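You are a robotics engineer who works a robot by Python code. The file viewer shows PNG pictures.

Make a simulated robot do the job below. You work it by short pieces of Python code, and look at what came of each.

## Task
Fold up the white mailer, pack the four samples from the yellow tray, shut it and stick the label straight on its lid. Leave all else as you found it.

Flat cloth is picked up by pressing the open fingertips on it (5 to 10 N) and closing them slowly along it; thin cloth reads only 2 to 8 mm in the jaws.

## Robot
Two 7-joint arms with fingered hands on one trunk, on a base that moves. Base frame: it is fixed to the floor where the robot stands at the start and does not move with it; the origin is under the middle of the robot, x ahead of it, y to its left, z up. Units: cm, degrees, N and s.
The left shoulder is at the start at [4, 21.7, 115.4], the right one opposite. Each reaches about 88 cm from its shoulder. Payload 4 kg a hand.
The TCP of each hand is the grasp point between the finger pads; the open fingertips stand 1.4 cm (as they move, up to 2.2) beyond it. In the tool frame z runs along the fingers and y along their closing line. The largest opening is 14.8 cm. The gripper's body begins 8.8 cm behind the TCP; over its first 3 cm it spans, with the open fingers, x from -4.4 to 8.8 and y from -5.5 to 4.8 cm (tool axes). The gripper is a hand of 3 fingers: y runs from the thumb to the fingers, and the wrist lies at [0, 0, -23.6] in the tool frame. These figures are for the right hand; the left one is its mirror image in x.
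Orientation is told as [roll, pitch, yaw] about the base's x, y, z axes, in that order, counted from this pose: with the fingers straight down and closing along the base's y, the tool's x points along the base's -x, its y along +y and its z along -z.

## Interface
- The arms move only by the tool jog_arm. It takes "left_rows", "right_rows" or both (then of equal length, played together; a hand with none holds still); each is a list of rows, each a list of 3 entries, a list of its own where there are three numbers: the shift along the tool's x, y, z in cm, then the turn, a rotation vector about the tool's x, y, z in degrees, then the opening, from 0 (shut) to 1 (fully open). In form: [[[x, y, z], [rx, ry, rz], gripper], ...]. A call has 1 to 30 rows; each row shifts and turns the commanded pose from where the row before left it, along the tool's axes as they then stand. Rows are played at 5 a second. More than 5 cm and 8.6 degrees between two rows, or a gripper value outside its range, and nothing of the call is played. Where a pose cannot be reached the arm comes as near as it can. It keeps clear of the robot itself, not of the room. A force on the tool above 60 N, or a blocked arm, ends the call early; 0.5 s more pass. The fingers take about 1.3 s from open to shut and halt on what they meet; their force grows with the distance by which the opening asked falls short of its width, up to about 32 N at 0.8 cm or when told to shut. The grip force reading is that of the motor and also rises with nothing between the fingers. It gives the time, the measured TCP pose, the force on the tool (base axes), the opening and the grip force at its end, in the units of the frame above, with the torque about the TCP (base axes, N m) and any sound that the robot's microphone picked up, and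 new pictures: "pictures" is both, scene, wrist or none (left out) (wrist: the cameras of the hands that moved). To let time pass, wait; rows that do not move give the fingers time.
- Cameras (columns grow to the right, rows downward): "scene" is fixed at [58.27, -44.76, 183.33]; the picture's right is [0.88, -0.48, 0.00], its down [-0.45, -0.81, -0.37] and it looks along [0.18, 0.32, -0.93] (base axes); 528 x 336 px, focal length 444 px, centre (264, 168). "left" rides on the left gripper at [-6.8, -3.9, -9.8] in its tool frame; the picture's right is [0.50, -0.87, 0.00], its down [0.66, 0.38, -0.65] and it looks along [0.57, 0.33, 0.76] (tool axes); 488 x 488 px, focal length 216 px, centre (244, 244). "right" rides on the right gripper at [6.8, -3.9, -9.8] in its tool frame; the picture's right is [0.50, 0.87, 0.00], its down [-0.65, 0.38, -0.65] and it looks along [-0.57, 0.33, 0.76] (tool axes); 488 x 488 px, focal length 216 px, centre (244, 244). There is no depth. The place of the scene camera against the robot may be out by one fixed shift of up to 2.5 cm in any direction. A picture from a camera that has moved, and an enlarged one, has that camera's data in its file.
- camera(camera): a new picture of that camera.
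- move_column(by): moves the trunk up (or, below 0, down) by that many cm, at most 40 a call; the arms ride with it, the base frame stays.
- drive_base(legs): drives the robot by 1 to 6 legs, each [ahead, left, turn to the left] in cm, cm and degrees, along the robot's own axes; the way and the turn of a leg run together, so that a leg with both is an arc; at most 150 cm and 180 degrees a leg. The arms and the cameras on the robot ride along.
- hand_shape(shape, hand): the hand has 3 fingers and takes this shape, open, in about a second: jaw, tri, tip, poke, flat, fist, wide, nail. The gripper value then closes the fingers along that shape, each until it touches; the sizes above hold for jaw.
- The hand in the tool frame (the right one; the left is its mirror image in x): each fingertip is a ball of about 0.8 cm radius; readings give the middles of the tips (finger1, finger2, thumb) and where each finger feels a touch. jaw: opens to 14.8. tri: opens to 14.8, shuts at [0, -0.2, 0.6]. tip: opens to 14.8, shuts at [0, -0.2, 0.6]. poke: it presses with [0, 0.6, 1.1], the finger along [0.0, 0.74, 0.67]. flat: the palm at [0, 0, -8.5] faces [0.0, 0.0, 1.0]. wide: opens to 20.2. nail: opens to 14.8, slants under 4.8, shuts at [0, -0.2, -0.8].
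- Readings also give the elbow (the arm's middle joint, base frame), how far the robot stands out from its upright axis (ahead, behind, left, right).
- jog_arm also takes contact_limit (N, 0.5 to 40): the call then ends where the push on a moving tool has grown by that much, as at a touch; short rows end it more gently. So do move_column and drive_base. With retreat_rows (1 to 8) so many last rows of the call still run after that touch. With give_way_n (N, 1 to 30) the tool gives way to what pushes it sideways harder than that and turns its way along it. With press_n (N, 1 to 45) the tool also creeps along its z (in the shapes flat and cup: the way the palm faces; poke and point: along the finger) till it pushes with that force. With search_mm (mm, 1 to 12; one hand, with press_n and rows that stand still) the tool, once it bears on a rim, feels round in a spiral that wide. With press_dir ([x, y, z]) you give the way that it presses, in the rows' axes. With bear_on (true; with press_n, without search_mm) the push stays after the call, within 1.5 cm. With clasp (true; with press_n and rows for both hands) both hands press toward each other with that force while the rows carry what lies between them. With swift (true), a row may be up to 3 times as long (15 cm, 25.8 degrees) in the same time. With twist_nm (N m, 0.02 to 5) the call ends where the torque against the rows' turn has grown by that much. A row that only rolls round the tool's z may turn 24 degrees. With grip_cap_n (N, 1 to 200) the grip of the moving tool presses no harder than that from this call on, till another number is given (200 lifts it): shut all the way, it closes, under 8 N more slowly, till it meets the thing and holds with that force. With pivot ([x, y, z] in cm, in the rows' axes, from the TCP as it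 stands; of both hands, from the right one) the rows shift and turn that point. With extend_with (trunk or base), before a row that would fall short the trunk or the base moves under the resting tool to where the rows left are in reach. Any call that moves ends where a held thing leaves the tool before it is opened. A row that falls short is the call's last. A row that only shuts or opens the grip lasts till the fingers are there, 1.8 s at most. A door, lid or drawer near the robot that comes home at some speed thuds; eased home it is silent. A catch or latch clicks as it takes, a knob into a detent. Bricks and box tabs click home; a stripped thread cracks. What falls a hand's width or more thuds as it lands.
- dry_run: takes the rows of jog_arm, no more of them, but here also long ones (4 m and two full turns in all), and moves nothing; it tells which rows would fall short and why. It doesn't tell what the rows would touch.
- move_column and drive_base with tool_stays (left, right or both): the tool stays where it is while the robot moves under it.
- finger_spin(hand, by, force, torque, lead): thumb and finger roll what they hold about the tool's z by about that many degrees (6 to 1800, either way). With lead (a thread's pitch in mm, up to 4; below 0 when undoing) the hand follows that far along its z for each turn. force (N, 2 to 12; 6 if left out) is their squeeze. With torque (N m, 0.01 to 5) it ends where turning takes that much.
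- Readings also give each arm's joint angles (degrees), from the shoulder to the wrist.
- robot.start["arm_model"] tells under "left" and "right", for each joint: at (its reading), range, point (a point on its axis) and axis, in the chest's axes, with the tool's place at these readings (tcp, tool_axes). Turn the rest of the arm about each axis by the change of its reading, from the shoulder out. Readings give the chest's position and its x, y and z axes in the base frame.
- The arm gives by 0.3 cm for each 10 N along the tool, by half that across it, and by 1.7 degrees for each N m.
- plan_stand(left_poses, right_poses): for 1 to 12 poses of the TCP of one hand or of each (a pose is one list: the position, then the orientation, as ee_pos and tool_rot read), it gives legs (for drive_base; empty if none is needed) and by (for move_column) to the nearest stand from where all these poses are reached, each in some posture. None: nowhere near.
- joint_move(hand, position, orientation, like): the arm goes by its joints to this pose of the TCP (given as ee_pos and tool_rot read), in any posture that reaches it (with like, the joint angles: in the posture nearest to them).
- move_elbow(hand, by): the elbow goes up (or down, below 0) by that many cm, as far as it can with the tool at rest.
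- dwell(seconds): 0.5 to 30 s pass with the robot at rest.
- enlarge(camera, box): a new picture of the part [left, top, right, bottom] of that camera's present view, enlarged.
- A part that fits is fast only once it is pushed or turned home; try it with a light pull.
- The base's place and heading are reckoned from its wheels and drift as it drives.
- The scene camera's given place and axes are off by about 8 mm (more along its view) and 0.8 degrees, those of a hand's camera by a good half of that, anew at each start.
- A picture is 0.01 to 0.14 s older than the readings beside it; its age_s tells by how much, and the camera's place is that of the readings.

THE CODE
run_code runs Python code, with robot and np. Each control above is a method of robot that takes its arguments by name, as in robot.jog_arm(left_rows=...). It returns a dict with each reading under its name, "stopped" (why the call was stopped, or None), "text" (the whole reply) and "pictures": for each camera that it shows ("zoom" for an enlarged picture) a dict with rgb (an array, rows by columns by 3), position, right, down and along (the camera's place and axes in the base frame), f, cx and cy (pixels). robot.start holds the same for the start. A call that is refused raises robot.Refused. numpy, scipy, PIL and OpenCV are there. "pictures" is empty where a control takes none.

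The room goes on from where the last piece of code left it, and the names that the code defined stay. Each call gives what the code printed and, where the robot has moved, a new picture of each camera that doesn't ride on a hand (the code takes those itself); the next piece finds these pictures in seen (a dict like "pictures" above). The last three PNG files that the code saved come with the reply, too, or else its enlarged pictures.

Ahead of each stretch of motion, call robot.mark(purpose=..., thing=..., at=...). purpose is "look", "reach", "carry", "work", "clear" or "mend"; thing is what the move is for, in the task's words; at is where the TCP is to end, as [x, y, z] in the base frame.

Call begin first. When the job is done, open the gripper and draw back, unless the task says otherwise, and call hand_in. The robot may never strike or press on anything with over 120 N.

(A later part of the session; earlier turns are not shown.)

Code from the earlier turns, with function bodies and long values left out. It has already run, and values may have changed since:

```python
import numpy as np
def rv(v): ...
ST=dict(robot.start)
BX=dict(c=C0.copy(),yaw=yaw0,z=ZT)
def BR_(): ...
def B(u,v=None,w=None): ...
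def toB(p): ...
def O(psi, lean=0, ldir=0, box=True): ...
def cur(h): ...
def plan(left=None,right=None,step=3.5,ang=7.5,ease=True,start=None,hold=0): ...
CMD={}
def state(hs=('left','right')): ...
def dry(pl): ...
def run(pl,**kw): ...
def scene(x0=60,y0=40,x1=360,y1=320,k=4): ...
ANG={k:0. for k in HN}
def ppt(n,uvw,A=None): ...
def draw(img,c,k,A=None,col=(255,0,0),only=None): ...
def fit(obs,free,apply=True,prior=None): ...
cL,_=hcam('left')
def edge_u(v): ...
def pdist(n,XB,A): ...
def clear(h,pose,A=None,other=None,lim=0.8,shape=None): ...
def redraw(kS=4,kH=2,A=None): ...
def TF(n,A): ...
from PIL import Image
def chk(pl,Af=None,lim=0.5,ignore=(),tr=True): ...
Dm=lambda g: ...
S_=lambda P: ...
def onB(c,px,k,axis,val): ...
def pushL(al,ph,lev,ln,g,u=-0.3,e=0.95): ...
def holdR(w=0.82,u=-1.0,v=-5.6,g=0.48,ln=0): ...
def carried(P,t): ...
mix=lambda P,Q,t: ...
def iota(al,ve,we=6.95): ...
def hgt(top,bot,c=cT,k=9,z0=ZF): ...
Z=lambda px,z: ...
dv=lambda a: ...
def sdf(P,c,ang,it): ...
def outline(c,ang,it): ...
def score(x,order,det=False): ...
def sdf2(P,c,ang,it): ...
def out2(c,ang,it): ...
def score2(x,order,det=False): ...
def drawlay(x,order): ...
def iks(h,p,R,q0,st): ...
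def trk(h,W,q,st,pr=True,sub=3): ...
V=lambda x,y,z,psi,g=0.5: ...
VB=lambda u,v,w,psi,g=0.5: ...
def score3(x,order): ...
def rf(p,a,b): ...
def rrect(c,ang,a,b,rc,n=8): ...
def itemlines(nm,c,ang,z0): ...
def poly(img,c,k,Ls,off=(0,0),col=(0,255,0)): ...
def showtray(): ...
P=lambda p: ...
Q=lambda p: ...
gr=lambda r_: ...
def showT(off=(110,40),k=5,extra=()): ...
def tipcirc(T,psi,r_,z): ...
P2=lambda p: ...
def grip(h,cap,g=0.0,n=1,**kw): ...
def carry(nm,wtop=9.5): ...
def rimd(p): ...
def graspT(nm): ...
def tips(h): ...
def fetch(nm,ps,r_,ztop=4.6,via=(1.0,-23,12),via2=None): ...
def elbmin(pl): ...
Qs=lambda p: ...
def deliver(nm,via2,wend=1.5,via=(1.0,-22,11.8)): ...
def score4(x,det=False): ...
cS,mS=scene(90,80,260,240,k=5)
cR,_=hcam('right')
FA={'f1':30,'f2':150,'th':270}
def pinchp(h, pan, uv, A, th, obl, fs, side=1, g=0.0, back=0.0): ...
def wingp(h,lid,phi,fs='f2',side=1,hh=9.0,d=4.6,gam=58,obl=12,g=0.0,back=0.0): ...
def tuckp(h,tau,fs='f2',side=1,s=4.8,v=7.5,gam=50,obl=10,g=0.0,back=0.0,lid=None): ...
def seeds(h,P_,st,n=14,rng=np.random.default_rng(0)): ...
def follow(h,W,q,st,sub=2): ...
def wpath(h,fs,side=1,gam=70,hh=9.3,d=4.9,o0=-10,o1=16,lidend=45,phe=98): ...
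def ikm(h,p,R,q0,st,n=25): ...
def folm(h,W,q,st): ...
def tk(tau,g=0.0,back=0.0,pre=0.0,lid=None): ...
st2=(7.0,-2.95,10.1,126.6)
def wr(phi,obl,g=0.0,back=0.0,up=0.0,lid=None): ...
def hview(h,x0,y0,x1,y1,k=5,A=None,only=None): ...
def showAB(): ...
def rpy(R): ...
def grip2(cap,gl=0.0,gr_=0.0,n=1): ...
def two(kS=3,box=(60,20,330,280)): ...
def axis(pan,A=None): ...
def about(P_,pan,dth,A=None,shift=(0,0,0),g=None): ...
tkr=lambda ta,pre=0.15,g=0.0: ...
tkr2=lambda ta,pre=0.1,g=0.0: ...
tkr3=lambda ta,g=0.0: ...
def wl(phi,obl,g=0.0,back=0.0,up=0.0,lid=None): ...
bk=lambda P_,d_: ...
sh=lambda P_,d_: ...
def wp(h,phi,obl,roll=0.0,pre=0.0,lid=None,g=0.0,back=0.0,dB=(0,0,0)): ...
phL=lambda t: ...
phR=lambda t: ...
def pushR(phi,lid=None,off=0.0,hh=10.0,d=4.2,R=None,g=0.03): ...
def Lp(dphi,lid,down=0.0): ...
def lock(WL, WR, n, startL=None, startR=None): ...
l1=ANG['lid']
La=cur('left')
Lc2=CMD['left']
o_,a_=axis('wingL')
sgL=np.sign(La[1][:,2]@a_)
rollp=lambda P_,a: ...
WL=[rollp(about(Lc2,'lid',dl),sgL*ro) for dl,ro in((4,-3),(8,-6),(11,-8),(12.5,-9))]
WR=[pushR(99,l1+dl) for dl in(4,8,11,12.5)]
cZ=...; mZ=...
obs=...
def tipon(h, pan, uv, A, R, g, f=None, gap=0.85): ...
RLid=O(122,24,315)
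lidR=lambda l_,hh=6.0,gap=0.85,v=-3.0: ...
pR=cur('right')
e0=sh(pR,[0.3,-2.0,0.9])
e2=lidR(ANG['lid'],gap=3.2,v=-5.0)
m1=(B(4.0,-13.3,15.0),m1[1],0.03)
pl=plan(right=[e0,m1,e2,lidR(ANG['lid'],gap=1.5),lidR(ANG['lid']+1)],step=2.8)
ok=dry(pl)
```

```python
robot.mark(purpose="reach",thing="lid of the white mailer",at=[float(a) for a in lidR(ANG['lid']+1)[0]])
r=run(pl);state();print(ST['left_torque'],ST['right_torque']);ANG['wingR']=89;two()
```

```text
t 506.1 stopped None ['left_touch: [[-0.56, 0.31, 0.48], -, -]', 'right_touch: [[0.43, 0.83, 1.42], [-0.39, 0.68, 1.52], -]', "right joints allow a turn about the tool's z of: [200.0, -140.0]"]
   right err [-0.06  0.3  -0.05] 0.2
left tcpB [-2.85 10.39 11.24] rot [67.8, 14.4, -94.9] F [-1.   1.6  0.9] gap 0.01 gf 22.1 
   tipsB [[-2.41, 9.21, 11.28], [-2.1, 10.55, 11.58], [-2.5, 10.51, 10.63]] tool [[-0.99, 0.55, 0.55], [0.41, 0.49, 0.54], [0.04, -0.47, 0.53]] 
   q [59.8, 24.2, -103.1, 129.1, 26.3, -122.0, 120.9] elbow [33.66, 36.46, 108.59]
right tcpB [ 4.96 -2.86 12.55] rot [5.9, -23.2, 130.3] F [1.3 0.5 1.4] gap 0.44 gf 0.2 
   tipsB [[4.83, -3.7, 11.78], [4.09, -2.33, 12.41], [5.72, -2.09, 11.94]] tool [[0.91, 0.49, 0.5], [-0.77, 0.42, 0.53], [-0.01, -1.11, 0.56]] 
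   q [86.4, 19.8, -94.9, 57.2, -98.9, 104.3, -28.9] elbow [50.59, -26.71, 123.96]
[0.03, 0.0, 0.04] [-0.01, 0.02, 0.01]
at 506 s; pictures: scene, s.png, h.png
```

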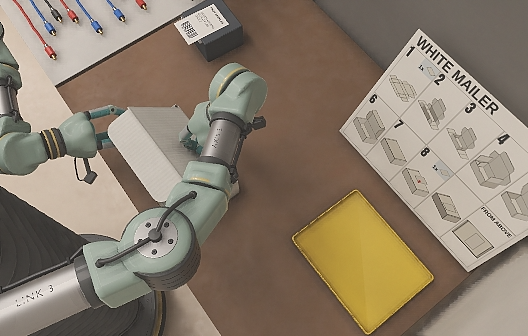

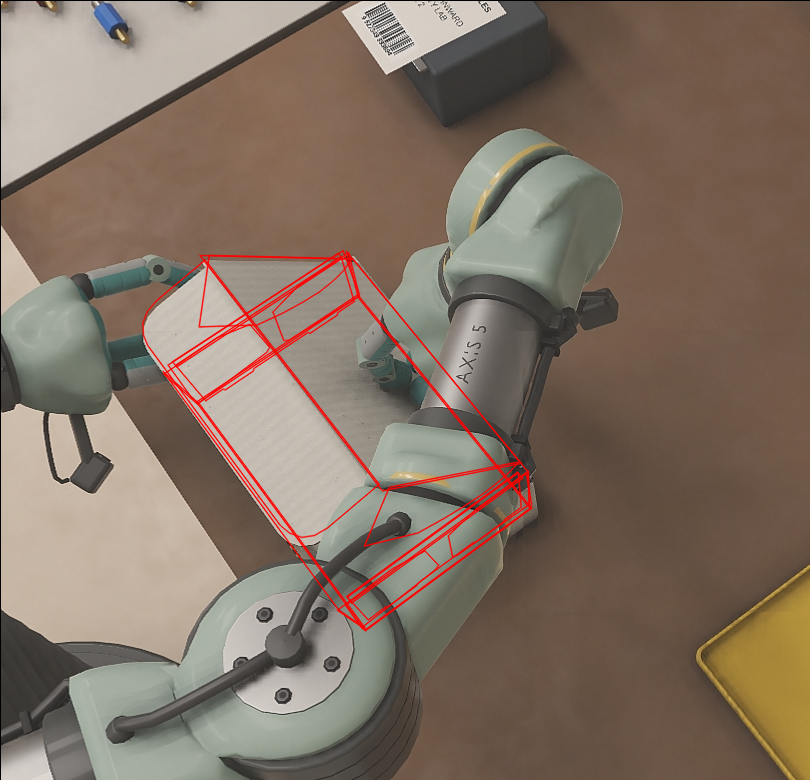

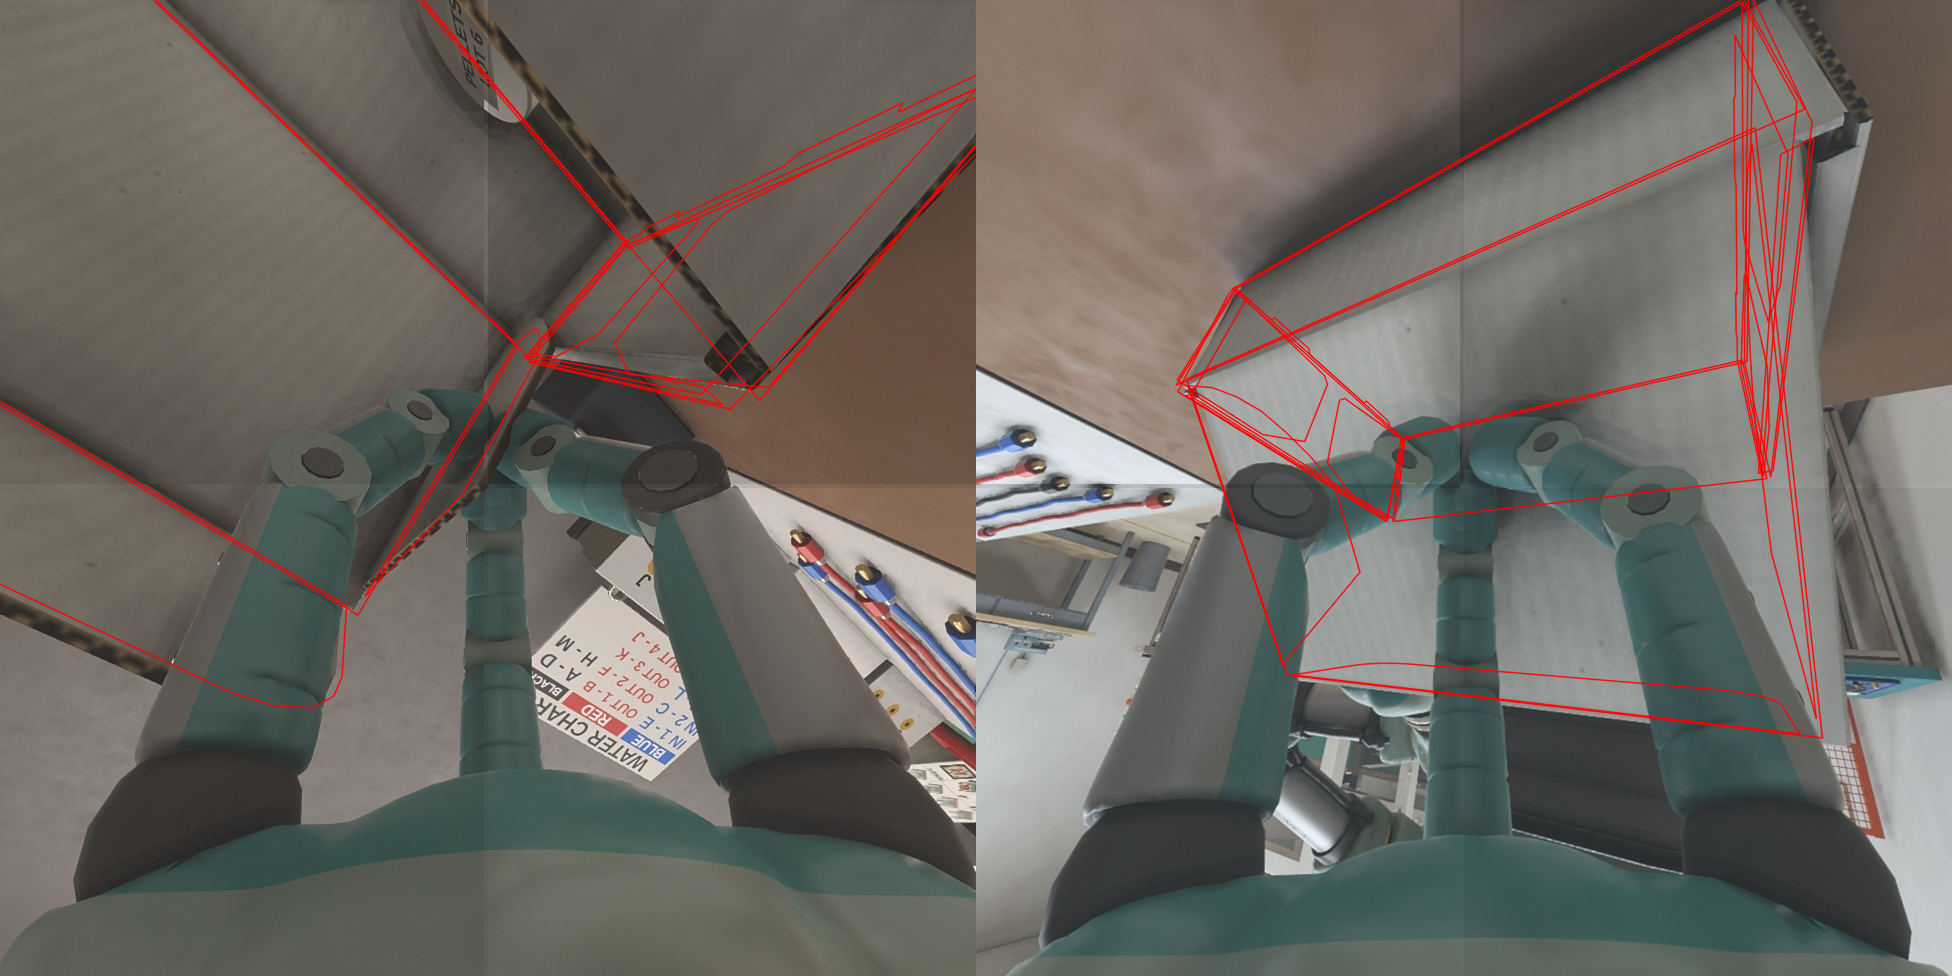

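```python
obs=[('back',(14.64,-11.5,-0.1),cR,(1858-976,118),2),('back',(14.64,11.5,-0.1),cR,(1181-976,385),2),('lid',(29.57,-10.67,-0.2),cR,(1848-976,745),2),('lid',(29.57,10.67,-0.2),cR,(1290-976,676),2),
('front',(-14.64,11.5,-0.1),cL,(766,372),2),('lid',(29.57,10.67,-0.1),cL,(362,606),2),('wingL',(26.73,16.8,-0.1),cL,(478,488),2),('tuck',(35.4,9.55,-0.2),cS,(143,328),3),('tuck',(35.4,-9.55,-0.2),cS,(302,546),3),('lid',(29.57,10.67,-0.15),cS,(203,257),3),('base',(7.8,-11.95,-0.22),cS,(538,519),3)]
fit(obs,['x','y','yaw','back','lid','tuck','wingL','front'],prior={'back':(87,1.0),'front':(85,1.0)})
RT=O(250,45,162);gT=0.42
tuckL=lambda l_,ta,s=4.3,gap=0.85,v=1.0:tipon('left','tuck',(29.57+s,v),dict(lid=l_,tuck=ta),RT,gT,f='th',gap=gap)
pL=cur('left');o0=(pL[0]+BR_()@[0,0.25,0],pL[1],0.17);o1=sh(bk(o0,3.2),[0,0.4,0.2]);o2=sh(bk(o0,7.5),[0,1.6,1.2])
pT=tuckL(ANG['lid'],ANG['tuck'],4.9,2.2);m1=mix(o2,pT,0.5);m1=(B(-11,9.5,20.3),m1[1],0.35)
pl=plan(left=[o0,o1,o2,m1,pT],step=2.8);ok=dry(pl);chk(pl,dict(wingL=91),lim=0.9);print(toB(o2[0]),toB(pT[0]))
seq=[(45,62,4.9),(47,76,4.75),(50,90,4.5),(55,101,4.3),(62,105,4.15),(68,105,4.05),(72,104,4.0)]
for l_,ta,s_ in seq:
    P_=tuckL(l_,ta,s_);A_=dict(ANG,lid=l_,tuck=ta);print(l_,ta,'tip',ppt('tuck',(36.03,0,-0.22),A_).round(2),clear('left',P_,A_,lidR(l_),lim=1.2))
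print('front top inner',ppt('front',(-14.64,0,0)).round(2))
f_=folm('left',[pT]+[tuckL(*a) for a in seq],ST['left_joint angles'],st2);print([int(a[3].min()) for a in f_],f_[-1][0].round(),f_[-1][2][5].round())
```

```text
{'x': np.float64(58.81), 'y': np.float64(-1.49), 'yaw': np.float64(8.22), 'back': np.float64(87.23), 'lid': np.float64(44.65), 'tuck': np.float64(63.35), 'wingL': np.float64(91.52), 'front': np.float64(82.55)} res cm [0.43 0.31 0.18 0.13 0.34 0.59 0.23 0.16 0.24 0.22 0.16]
rows 12 | left hand would fall short: row 5, 6, 7 (row 5: joint 4 at its end (1 is at the shoulder); short by 1.5 cm and 1.0 degrees; another posture of the arm reaches the last pose; with extend_with the robot looks for a place from which the rows are in reach)
0 L [-2.9 11.  11.2] f10~tuck 0.7i, th0~outL 0.8o, th1~topL 0.8o, th2~wingL -0.3o
1 L [-3.3 11.3 11.4] f10~tuck 0.7i, th1~outL 0.8o, th1~topL 0.8o, f12~wingL 0.3i
2 L [-6.2 12.  12.8] f11~tuck 0.6i, f12~wingL 0.6i
3 L [-8.8 13.1 14.1]  IK e0.7 wall100 [  52   26  -98  142   32 -139  121]
4 L [-10.   13.5  15.7]  IK e3.7 wall100 [  49   26  -92  142   38 -145  120]
5 L [-10.5  12.   18.2]  IK e5.7 wall96 [  41   20  -74  142   57 -159  118]
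6 L [-11.    9.8  20.2]  IK e5.3 wall93 [  84   15 -105  142   91 -158  170]
7 L [-10.8   7.8  20.9]  IK e3.7 wall92 [  83   13  -99  142   93 -153  166]
8 L [-9.8  5.6 21.4]  IK e0.6 wall91 [  81   12  -91  142   92 -148  156]
{'left': array([  73,    7,  -77,  126,   87, -137,  130])}
[-9.86419193 13.59826959 15.18329126] [-5.12813233  0.15803185 21.95087576]
45 62 tip [-8.34  0.   16.47] th2~tuck -0.2o
47 76 tip [-8.07  0.   14.43] th2~tuck -0.2o
50 90 tip [-7.45  0.   12.36] f12~lid 0.6o, th2~tuck -0.2o
55 101 tip [-6.83  0.   10.31] f12~lid -0.5o, f12~tuck -0.5o
62 105 tip [-6.71  0.    8.34] f12~lid -0.4o, f12~tuck -0.2i
68 105 tip [-6.78  0.    6.79] f12~lid -0.4o, th2~tuck -0.2o
72 104 tip [-6.85  0.    5.78] th2~front 0.8i, f12~lid -0.4o, th2~tuck -0.2o
front top inner [-8.46  0.    6.84]
[18, 18, 19, 20, 21, 21, 22, 22] [  64.   10.  -88.  122.   61. -119.  120.] [ 37.   1. 114.]
at 506 s; pictures: scene
```

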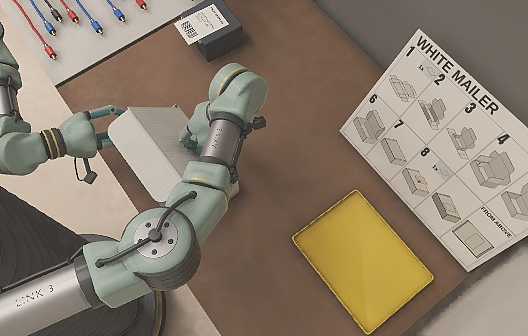

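```python
RT=O(260,45,172);gT=0.52
for l_,ta,s_ in seq:
    P_=tuckL(l_,ta,s_);A_=dict(ANG,lid=l_,tuck=ta);print(l_,ta,clear('left',P_,A_,lidR(l_),lim=1.2))
f_=folm('left',[tuckL(*a) for a in seq],ST['left_joint angles'],st2);print([int(a[3].min()) for a in f_],f_[-1][0].round(),f_[-1][2][5].round())
pT=tuckL(ANG['lid'],ANG['tuck'],4.9,2.0)
o0=(pL[0]+BR_()@[0,0.25,0],pL[1],0.15);o1=sh(bk(o0,3.0),[0,0.3,-0.2]);o2=(B(-7.0,13.8,12.6),mix(o1,pT,0.08)[1],0.12)
o3=(B(-5.8,15.5,17.0),mix(o1,pT,0.4)[1],0.15);o4=(B(-4.3,11.5,22.7),mix(o1,pT,0.8)[1],0.3);o5=(B(-4.3,5.5,23.3),pT[1],0.48)
pl=plan(left=[o0,o1,o2,o3,o4,o5,pT],step=2.8);ok=dry(pl);chk(pl,dict(wingL=91),lim=1.0);print(toB(pT[0]))
```

```text
45 62 th2~tuck -0.2o
47 76 th2~tuck -0.2o
50 90 f12~lid 1.1o, th2~tuck -0.2o
55 101 f12~lid 0.9o, th2~tuck -0.2o, f12~other f20 2.2
62 105 f12~lid 1.0o, th2~tuck -0.2o, f12~other f20 2.1
68 105 f12~lid 0.9o, th2~tuck -0.2o, f12~other f21 2.3
72 104 th2~front 0.9i, f12~lid 0.8o, th2~tuck -0.2o, f12~other f21 2.3
[20, 22, 23, 24, 24, 25, 25] [  70.    6.  -93.  118.   70. -127.  139.] [ 38.  -2. 115.]
rows 13 | every row is in reach
0 L [-2.9 11.  11.2] f10~tuck 0.7i, th0~outL 0.8o, th1~topL 0.8o, th2~wingL -0.3o
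1 L [-3.6 11.3 11.5] f10~tuck 0.7i, th1~outL 0.9o, th1~topL 0.9o, f12~wingL 0.1i
2 L [-6.3 12.3 12.3] f12~wingL 0.4o
4 L [-6.1 15.4 15.9]  IK e1.4 wall102 [  58   31  -88  142   48 -134  122]
5 L [-5.4 15.1 18.5]  IK e1.6 wall101 [  60   29  -79  142   64 -140  125]
12 L [-4.4  0.4 22.3] th2~tuck 1.0o
{'left': array([  75,    4,  -78,  123,   97, -150,  149])}
[-4.43400857  0.44444132 22.29497342]
at 506 s; pictures: scene
```

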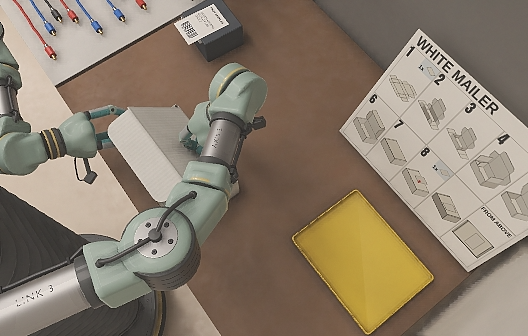

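```python
tuckL=lambda l_,ta,s=4.3,gap=0.85,v=2.5:tipon('left','tuck',(29.57+s,v),dict(lid=l_,tuck=ta),RT,gT,f='th',gap=gap)
pT=tuckL(ANG['lid'],ANG['tuck'],4.9,2.0)
o1=sh(bk(o0,3.5),[0,0.15,-0.2]);o2=(B(-7.3,13.6,12.7),mix(o1,pT,0.08)[1],0.12);o5=(B(-4.3,6.5,23.3),pT[1],0.48)
pl=plan(left=[o0,o1,o2,o3,o4,o5,pT],step=2.5)
P0=pl['left'][0];pl['left']=(CMD['left'],[(o0[0],o0[1],0.1),o0]+[a for a in pl['left'][1] if np.linalg.norm(a[0]-o0[0])>0.5])
ok=dry(pl);chk(pl,dict(wingL=91),lim=0.7,tr=False)
robot.mark(purpose="reach",thing="tuck flap of the white mailer",at=[float(a) for a in pT[0]])
if ok:
    r=run(pl);state();ANG['wingL']=89;two()
```

```text
rows 15 | every row is in reach
0 L [-2.9 11.1 11.2] th2~wingL -0.1o
1 L [-2.9 11.1 11.2] f10~tuck 0.7i, th1~outL 0.6o, th1~topL 0.6o, th2~wingL 0.1o
2 L [-3.4 11.2 11.4] f12~wingL 0.2i
3 L [-6.1 11.7 12.3] f12~wingL 0.4i
{'left': array([  60,   24, -103,  129,   26, -122,  121])}
t 509.3 stopped None ['left hand out of reach, approached as far as the arm can: row 7 (row 7: joint 4 at its end (1 is at the shoulder); short by 0.6 cm and 1.0 degrees)', 'right_touch: [-, [-1.14, 1.1, 1.18], -]', "left joints allow a turn about the tool's z of: [350.0, -120.0]"]
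   left err [-1.48 13.48 -5.96] 17.5
left tcpB [-5.91 15.42 16.34] rot [59.8, 9.8, -94.1] F [ 0.1 -0.2 -0.9] gap 2.16 gf 0.0 
   tipsB [[-5.38, 13.59, 16.52], [-4.58, 16.68, 17.2], [-6.29, 15.85, 14.43]] tool [[-1.62, 0.86, 0.55], [1.64, 1.03, 0.59], [0.01, -1.91, 0.57]] 
   q [58.2, 30.8, -87.6, 144.4, 49.9, -135.2, 122.7] elbow [31.58, 39.72, 109.45]
right tcpB [ 5.21 -2.13 12.38] rot [5.9, -23.1, 130.3] F [0.5 1.3 0.7] gap 0.44 gf 0.1 
   tipsB [[5.1, -2.98, 11.61], [4.24, -1.54, 12.22], [5.95, -1.34, 11.77]] tool [[0.91, 0.49, 0.5], [-0.87, 0.45, 0.59], [-0.01, -1.11, 0.56]] 
   q [86.3, 19.7, -94.9, 57.1, -98.8, 104.3, -29.0] elbow [50.96, -26.85, 124.32]
at 509 s; pictures: scene, s.png, h.png
```

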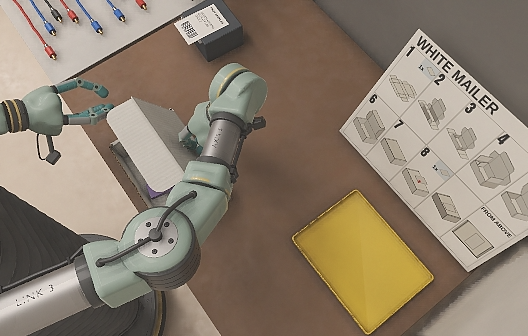

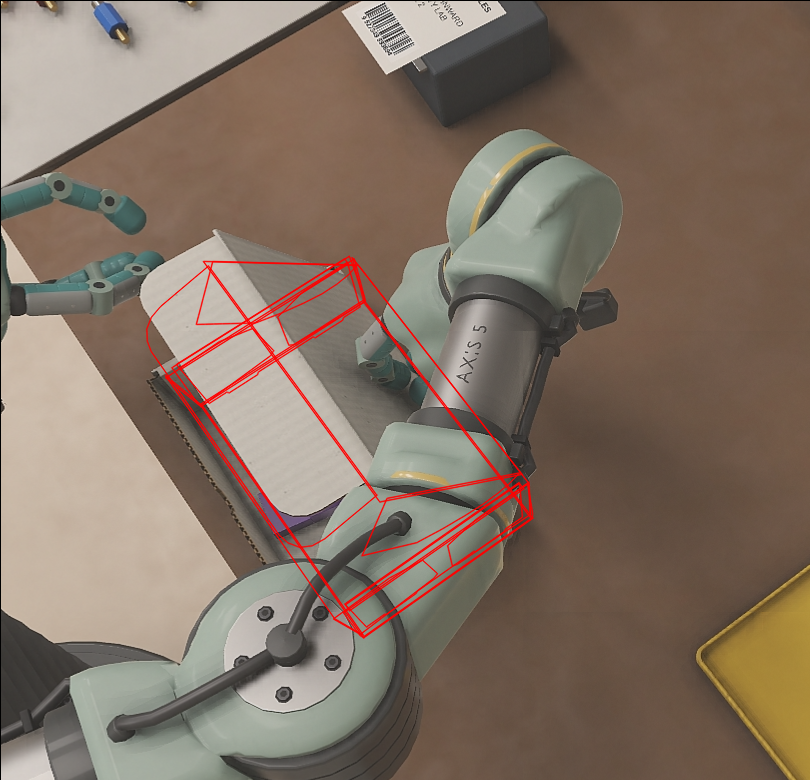

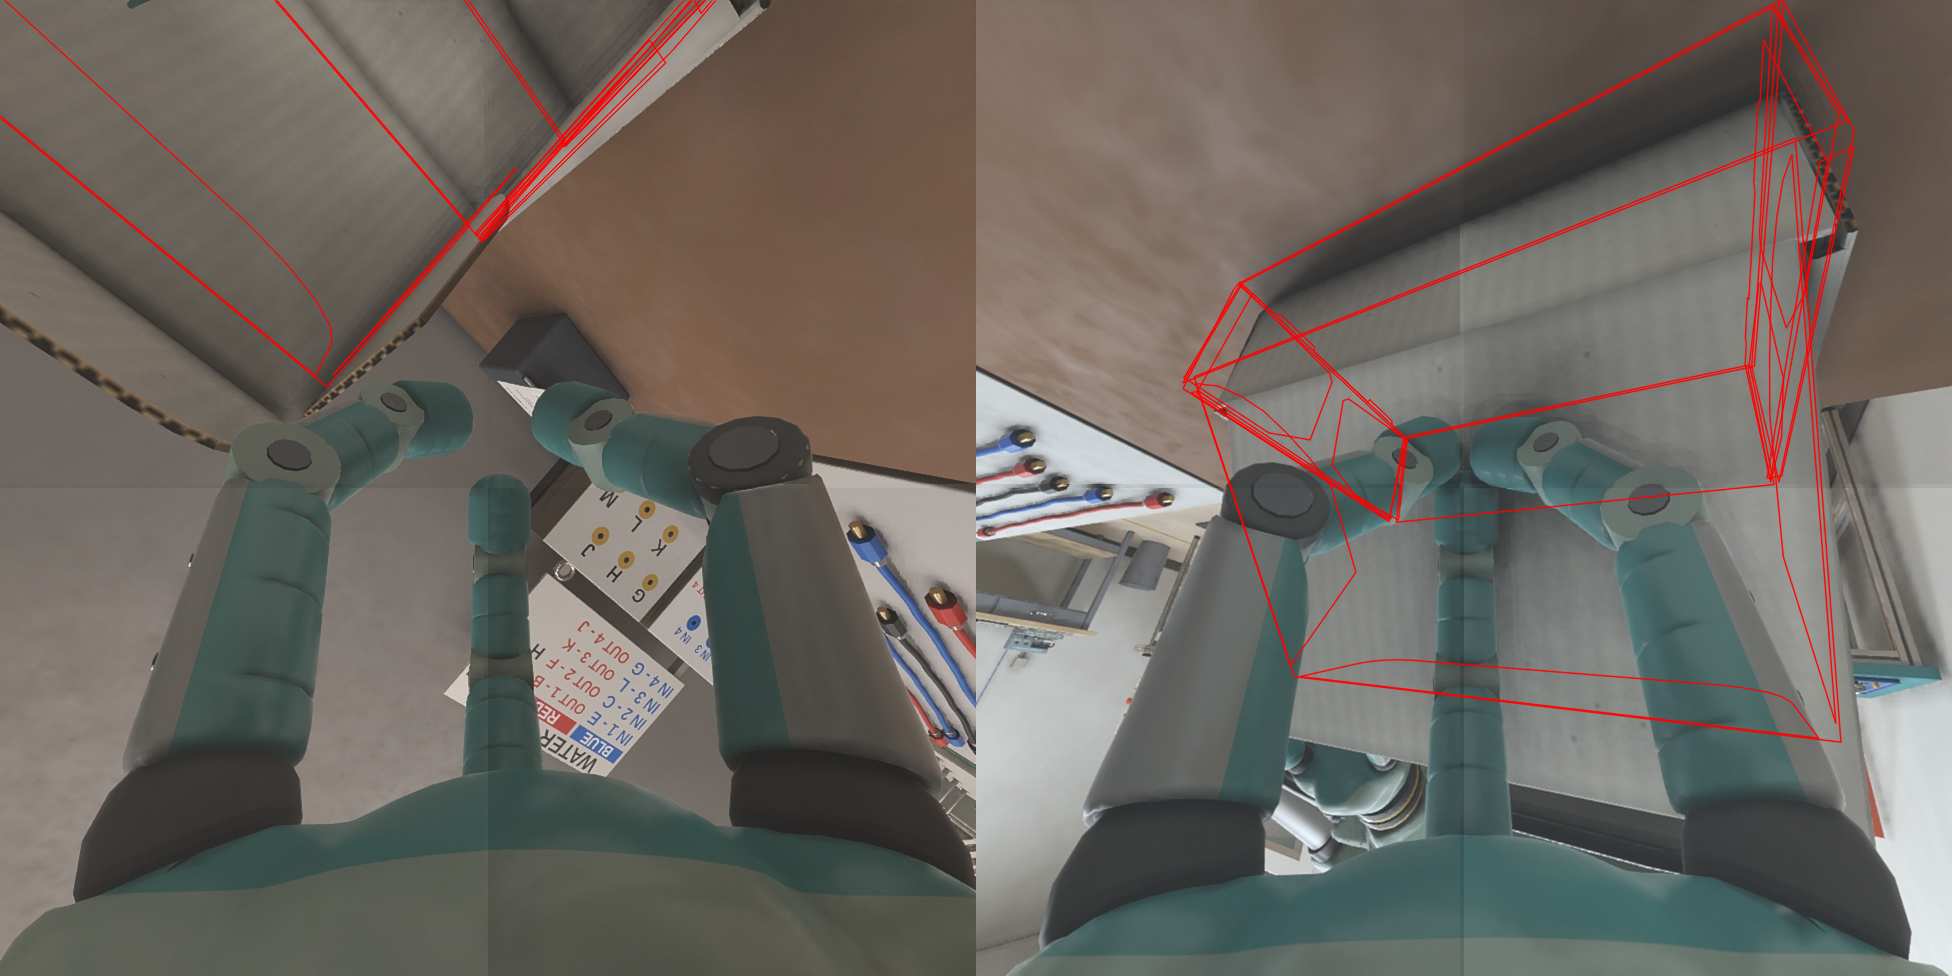

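```python
obs=[('back',(14.64,-11.5,-0.1),cR,(1848-976,218),2),('back',(14.64,11.5,-0.1),cR,(1219-976,408),2),('back',(7.65,11.5,-0.2),cR,(1258-976,314),2),('back',(7.65,-11.5,-0.2),cR,(1783-976,90),2),
('front',(-14.64,11.5,-0.1),cL,(765,4),2),('wingL',(26.73,16.8,-0.1),cL,(421,321),2),('wingL',(21.24,16.8,-0.1),cL,(478,245),2),('tuck',(35.4,9.55,-0.2),cS,(141,290),3),('tuck',(35.4,-9.55,-0.2),cS,(294,516),3),('lid',(29.57,10.67,-0.15),cS,(216,232),3),('front',(-14.64,11.5,-0.1),cS,(149,380),3)]
fit(obs,['x','y','yaw','back','lid','tuck','wingL','front'],prior={'back':(87,1.0),'front':(85,1.0),'wingL':(88,3)});redraw(3,2)
cA,mA=hview('left',190,0,400,200,k=6);cB,mB=hview('right',360,60,488,300,k=5);Image.fromarray(np.hstack([np.clip(mA*1.4,0,255).astype(np.uint8),np.clip(mB*1.3,0,255).astype(np.uint8)])).save('a.png')
print(pdist('lid',toB(tips('right')),ANG)[1].round(2).tolist(),edge_u(0),edge_u(11),edge_u(-11))
```

```text
{'x': np.float64(56.89), 'y': np.float64(-1.69), 'yaw': np.float64(6.11), 'back': np.float64(87.85), 'lid': np.float64(28.69), 'tuck': np.float64(64.31), 'wingL': np.float64(83.68), 'front': np.float64(86.6)} res cm [0.44 0.37 0.99 0.34 0.53 0.43 1.03 0.32 0.12 0.23 0.03]
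[[19.21, -2.79, -1.53], [20.17, -1.39, -0.98], [19.0, -1.13, -2.3]] -10.742459313590517 -11.092874745758992 -10.392043881422051
at 509 s; pictures: s.png, h.png, a.png
```

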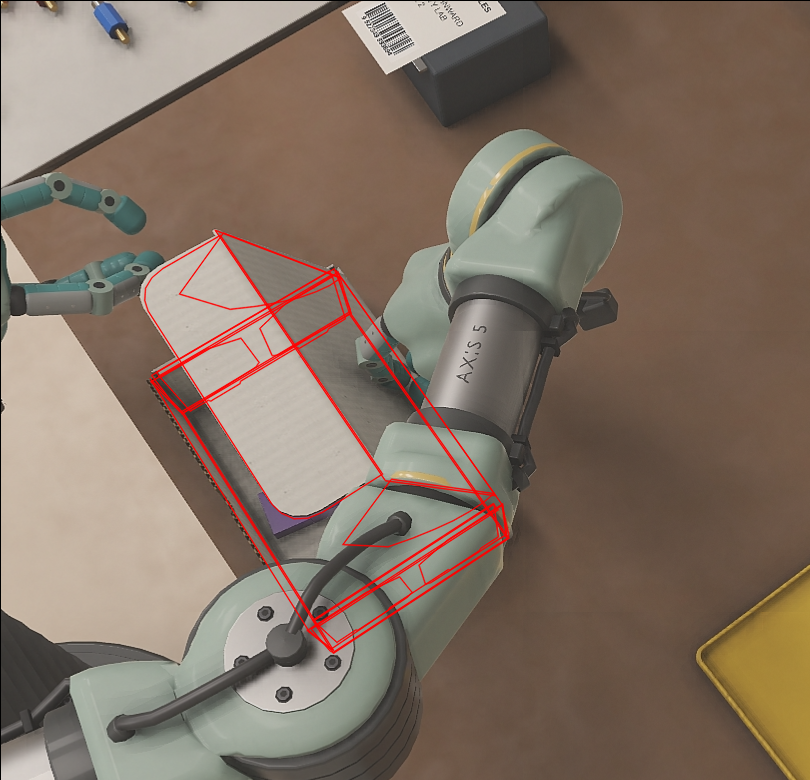

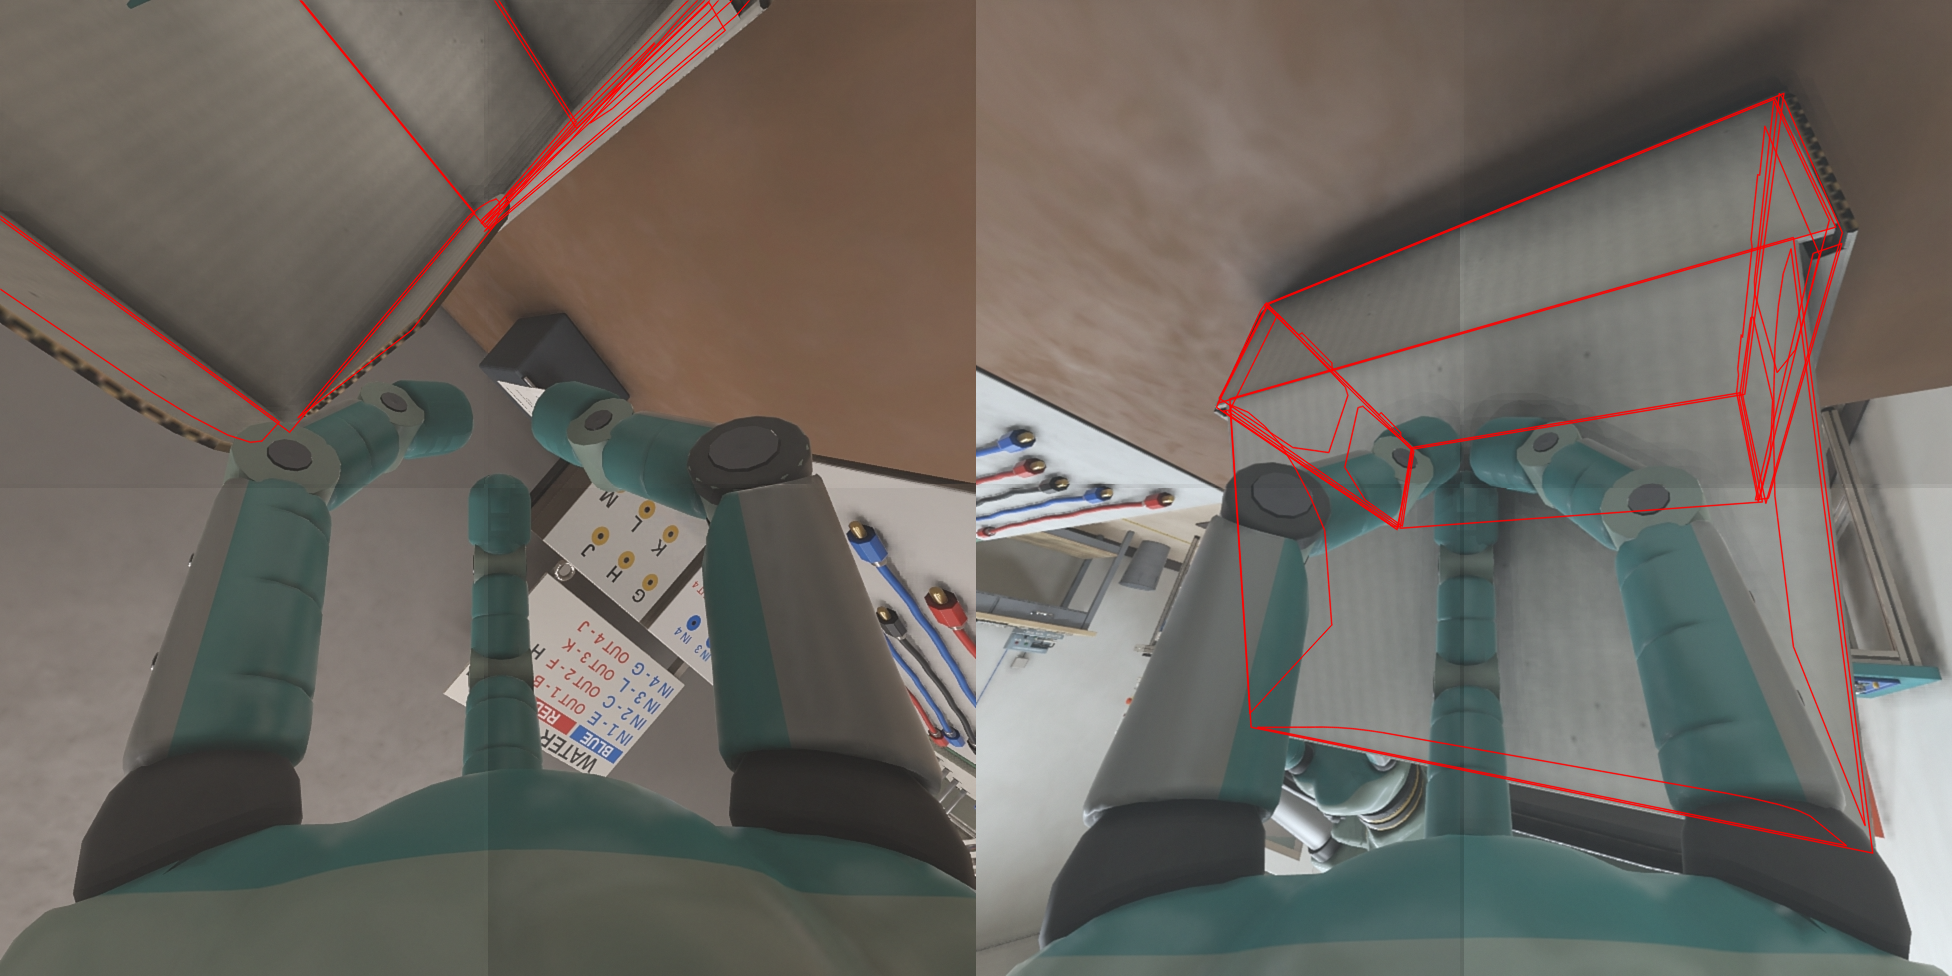

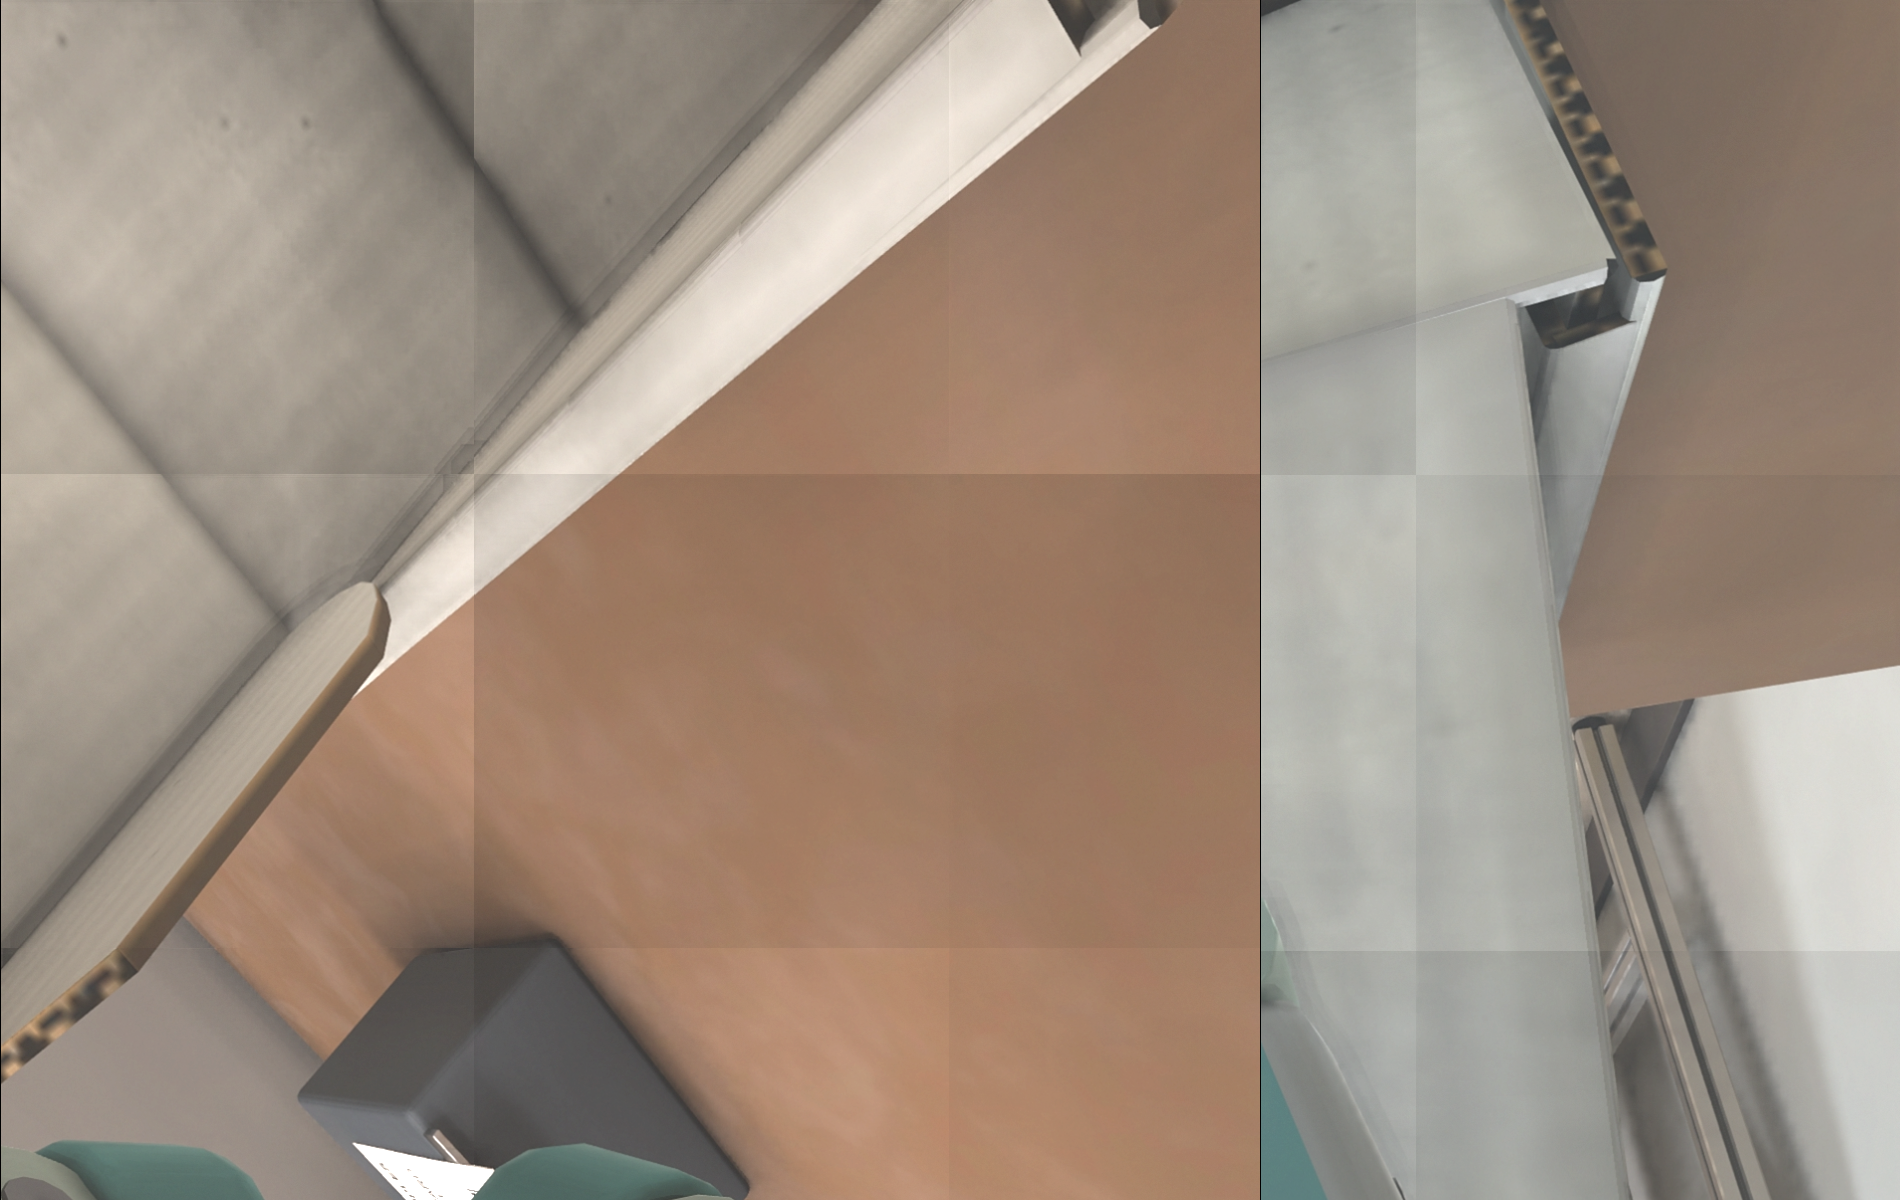

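```python
cZ,mZ=scene(100,80,250,240,k=7);Image.fromarray(draw(mZ,cZ,7,only=['lid','tuck','front','back','topL'])).save('a.png')
cB,mB=hview('right',100,20,470,440,k=3);Image.fromarray(draw(mB,cB,3,only=['lid','back'])).save('b.png');print(toB(cB['pos']),toB(cL['pos']))
```

```text
[17.07279122 -7.32486684 18.19466579] [-16.19734766  10.24331243  16.97116284]
at 509 s; pictures: a.png, b.png
```

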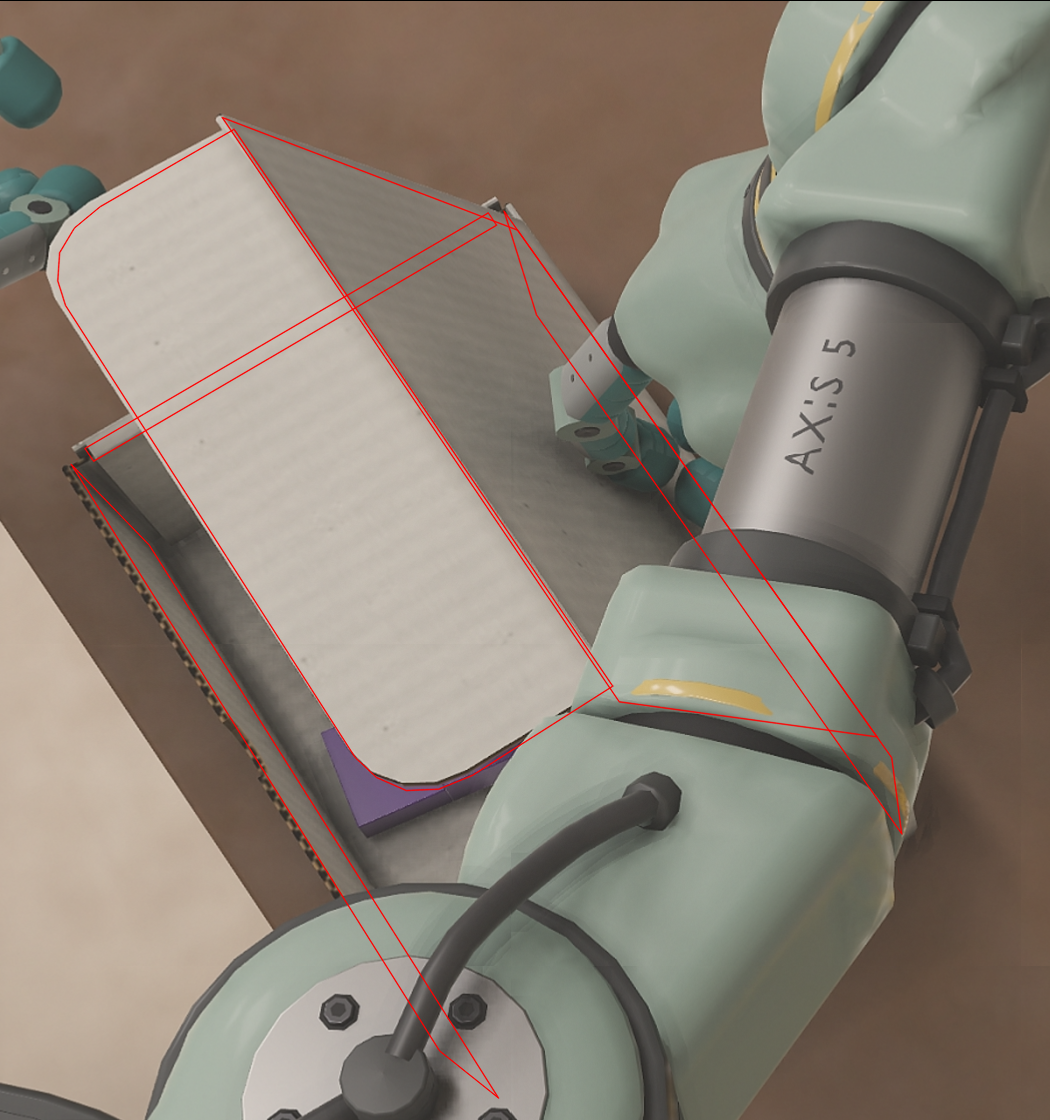

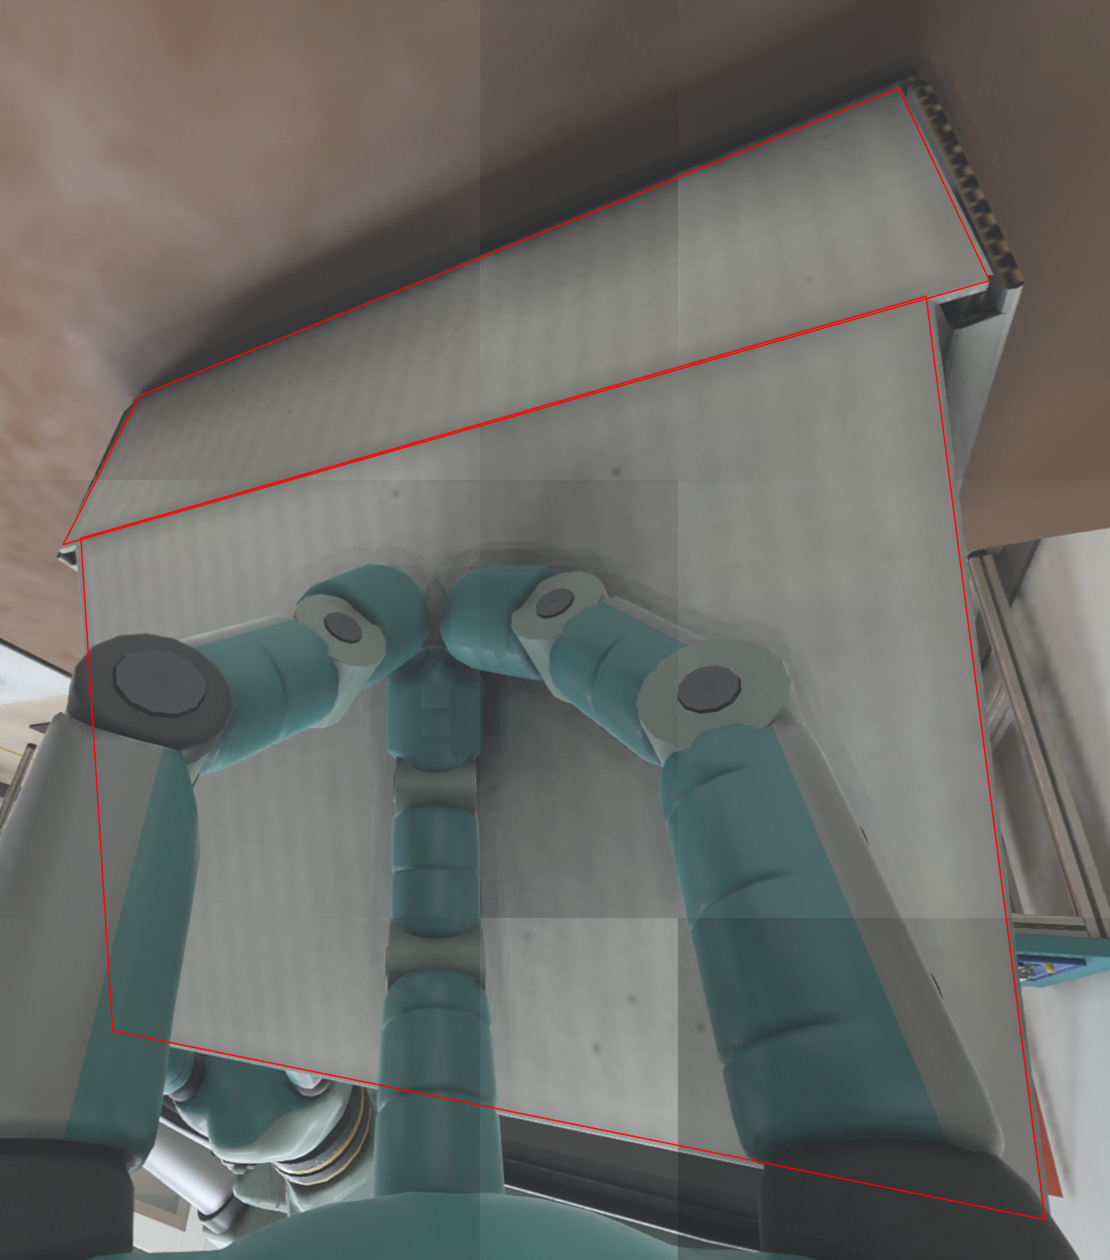

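```python
BX['c']=BX['c']+[-0.05,0.1]
def tuckL(l_,ta,s=4.3,gap=0.85,v=2.5,ln=45):return tipon('left','tuck',(29.57+s,v),dict(lid=l_,tuck=ta),O(260,ln,172),gT,f='th',gap=gap)
pL=cur('left');pT=tuckL(ANG['lid'],ANG['tuck'],4.8,2.0,ln=36)
o3=(B(-1.8,16.0,19.6),mix(pL,pT,0.3)[1],0.15);o4=(B(-0.8,13.0,25.0),mix(pL,pT,0.7)[1],0.3);o5=(B(-0.4,7.0,26.0),pT[1],0.48)
pl=plan(left=[o3,o4,o5,pT],step=2.8);ok=dry(pl);chk(pl,lim=1.3);print(toB(pL[0]),toB(pT[0]))
print([a[0][3].round() for a in trk('left',pl['left'][1],ST['left_joint angles'],st2,pr=False,sub=1)])
seq=[(ANG['lid'],64.3,4.8,36,0.85),(31,73,4.75,37,1.05),(38,76,4.7,39,1.1),(45,78,4.6,41,0.95),(49.5,90,4.45,43,0.75),(54,100,4.3,45,0.7),(61,104,4.15,45,0.7),(67,104,4.05,45,0.7),(71.5,103,4.0,45,0.7)]
for l_,ta,s_,ln,gp in seq:
    P_=tuckL(l_,ta,s_,ln=ln);A_=dict(ANG,lid=l_,tuck=ta);print(l_,ta,'tip',ppt('tuck',(36.03,0,-0.22),A_).round(2),clear('left',P_,A_,lidR(l_,5.5,gp,-1.8),lim=1.2),'|',clear('right',lidR(l_,5.5,gp,-1.8),A_,lim=0.5))
print(((lidR(ANG['lid'],5.0,0.85,-1.8)[0]-cur('right')[0])@BR_()).round(2))
```

```text
rows 10 | every row is in reach
0 L [-3.8 15.5 16.9] f11~tuck 0.4i, f12~wingL 1.0o IK e1.1 wall103 [  61   31  -86  142   54 -133  122]
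1 L [-2.6 16.  18.3] f11~tuck 0.8o
8 L [-0.3  2.9 25.6] th2~tuck 1.3o
9 L [-0.3  1.9 25.3] th2~tuck 1.0o
{'left': array([  86,    8,  -77,  116,  102, -130,  131])}
[-4.49713125 15.08016115 16.33851458] [-0.25892192  1.86974456 25.33391074]
[np.float64(142.0), np.float64(142.0), np.float64(139.0), np.float64(137.0), np.float64(132.0), np.float64(128.0), np.float64(122.0), np.float64(119.0), np.float64(116.0), np.float64(115.0)]
28.688808920339223 64.3 tip [-5.22  0.   20.27] th2~tuck -0.2o | f21~lid -0.2o
31 73 tip [-5.64  0.   18.75] th2~tuck -0.2o | f22~lid 0.0o
38 76 tip [-6.87  0.   16.69] th2~tuck -0.2o | f22~lid 0.1o
45 78 tip [-7.85  0.   14.62] th2~tuck -0.2o | f22~lid -0.1o
49.5 90 tip [-7.53  0.   12.33] f12~lid 1.0o, th2~tuck -0.2o | f22~lid -0.3o
54 100 tip [-6.98  0.   10.47] f12~lid 0.9o, th2~tuck -0.2o, f12~other f20 2.5 | f22~lid -0.3o
61 104 tip [-6.89  0.    8.47] f12~lid 1.0o, th2~tuck -0.2o, f12~other f20 2.3 | f12~lid -0.3o
67 104 tip [-6.97  0.    6.91] f12~lid 0.9o, th2~tuck -0.2o | f12~lid -0.3o
71.5 103 tip [-7.04  0.    5.76] th2~front 0.6i, f12~lid 0.8o, th2~tuck -0.2o | f12~lid -0.3o
[-0.19  0.09  0.11]
at 509 s; pictures: scene
```

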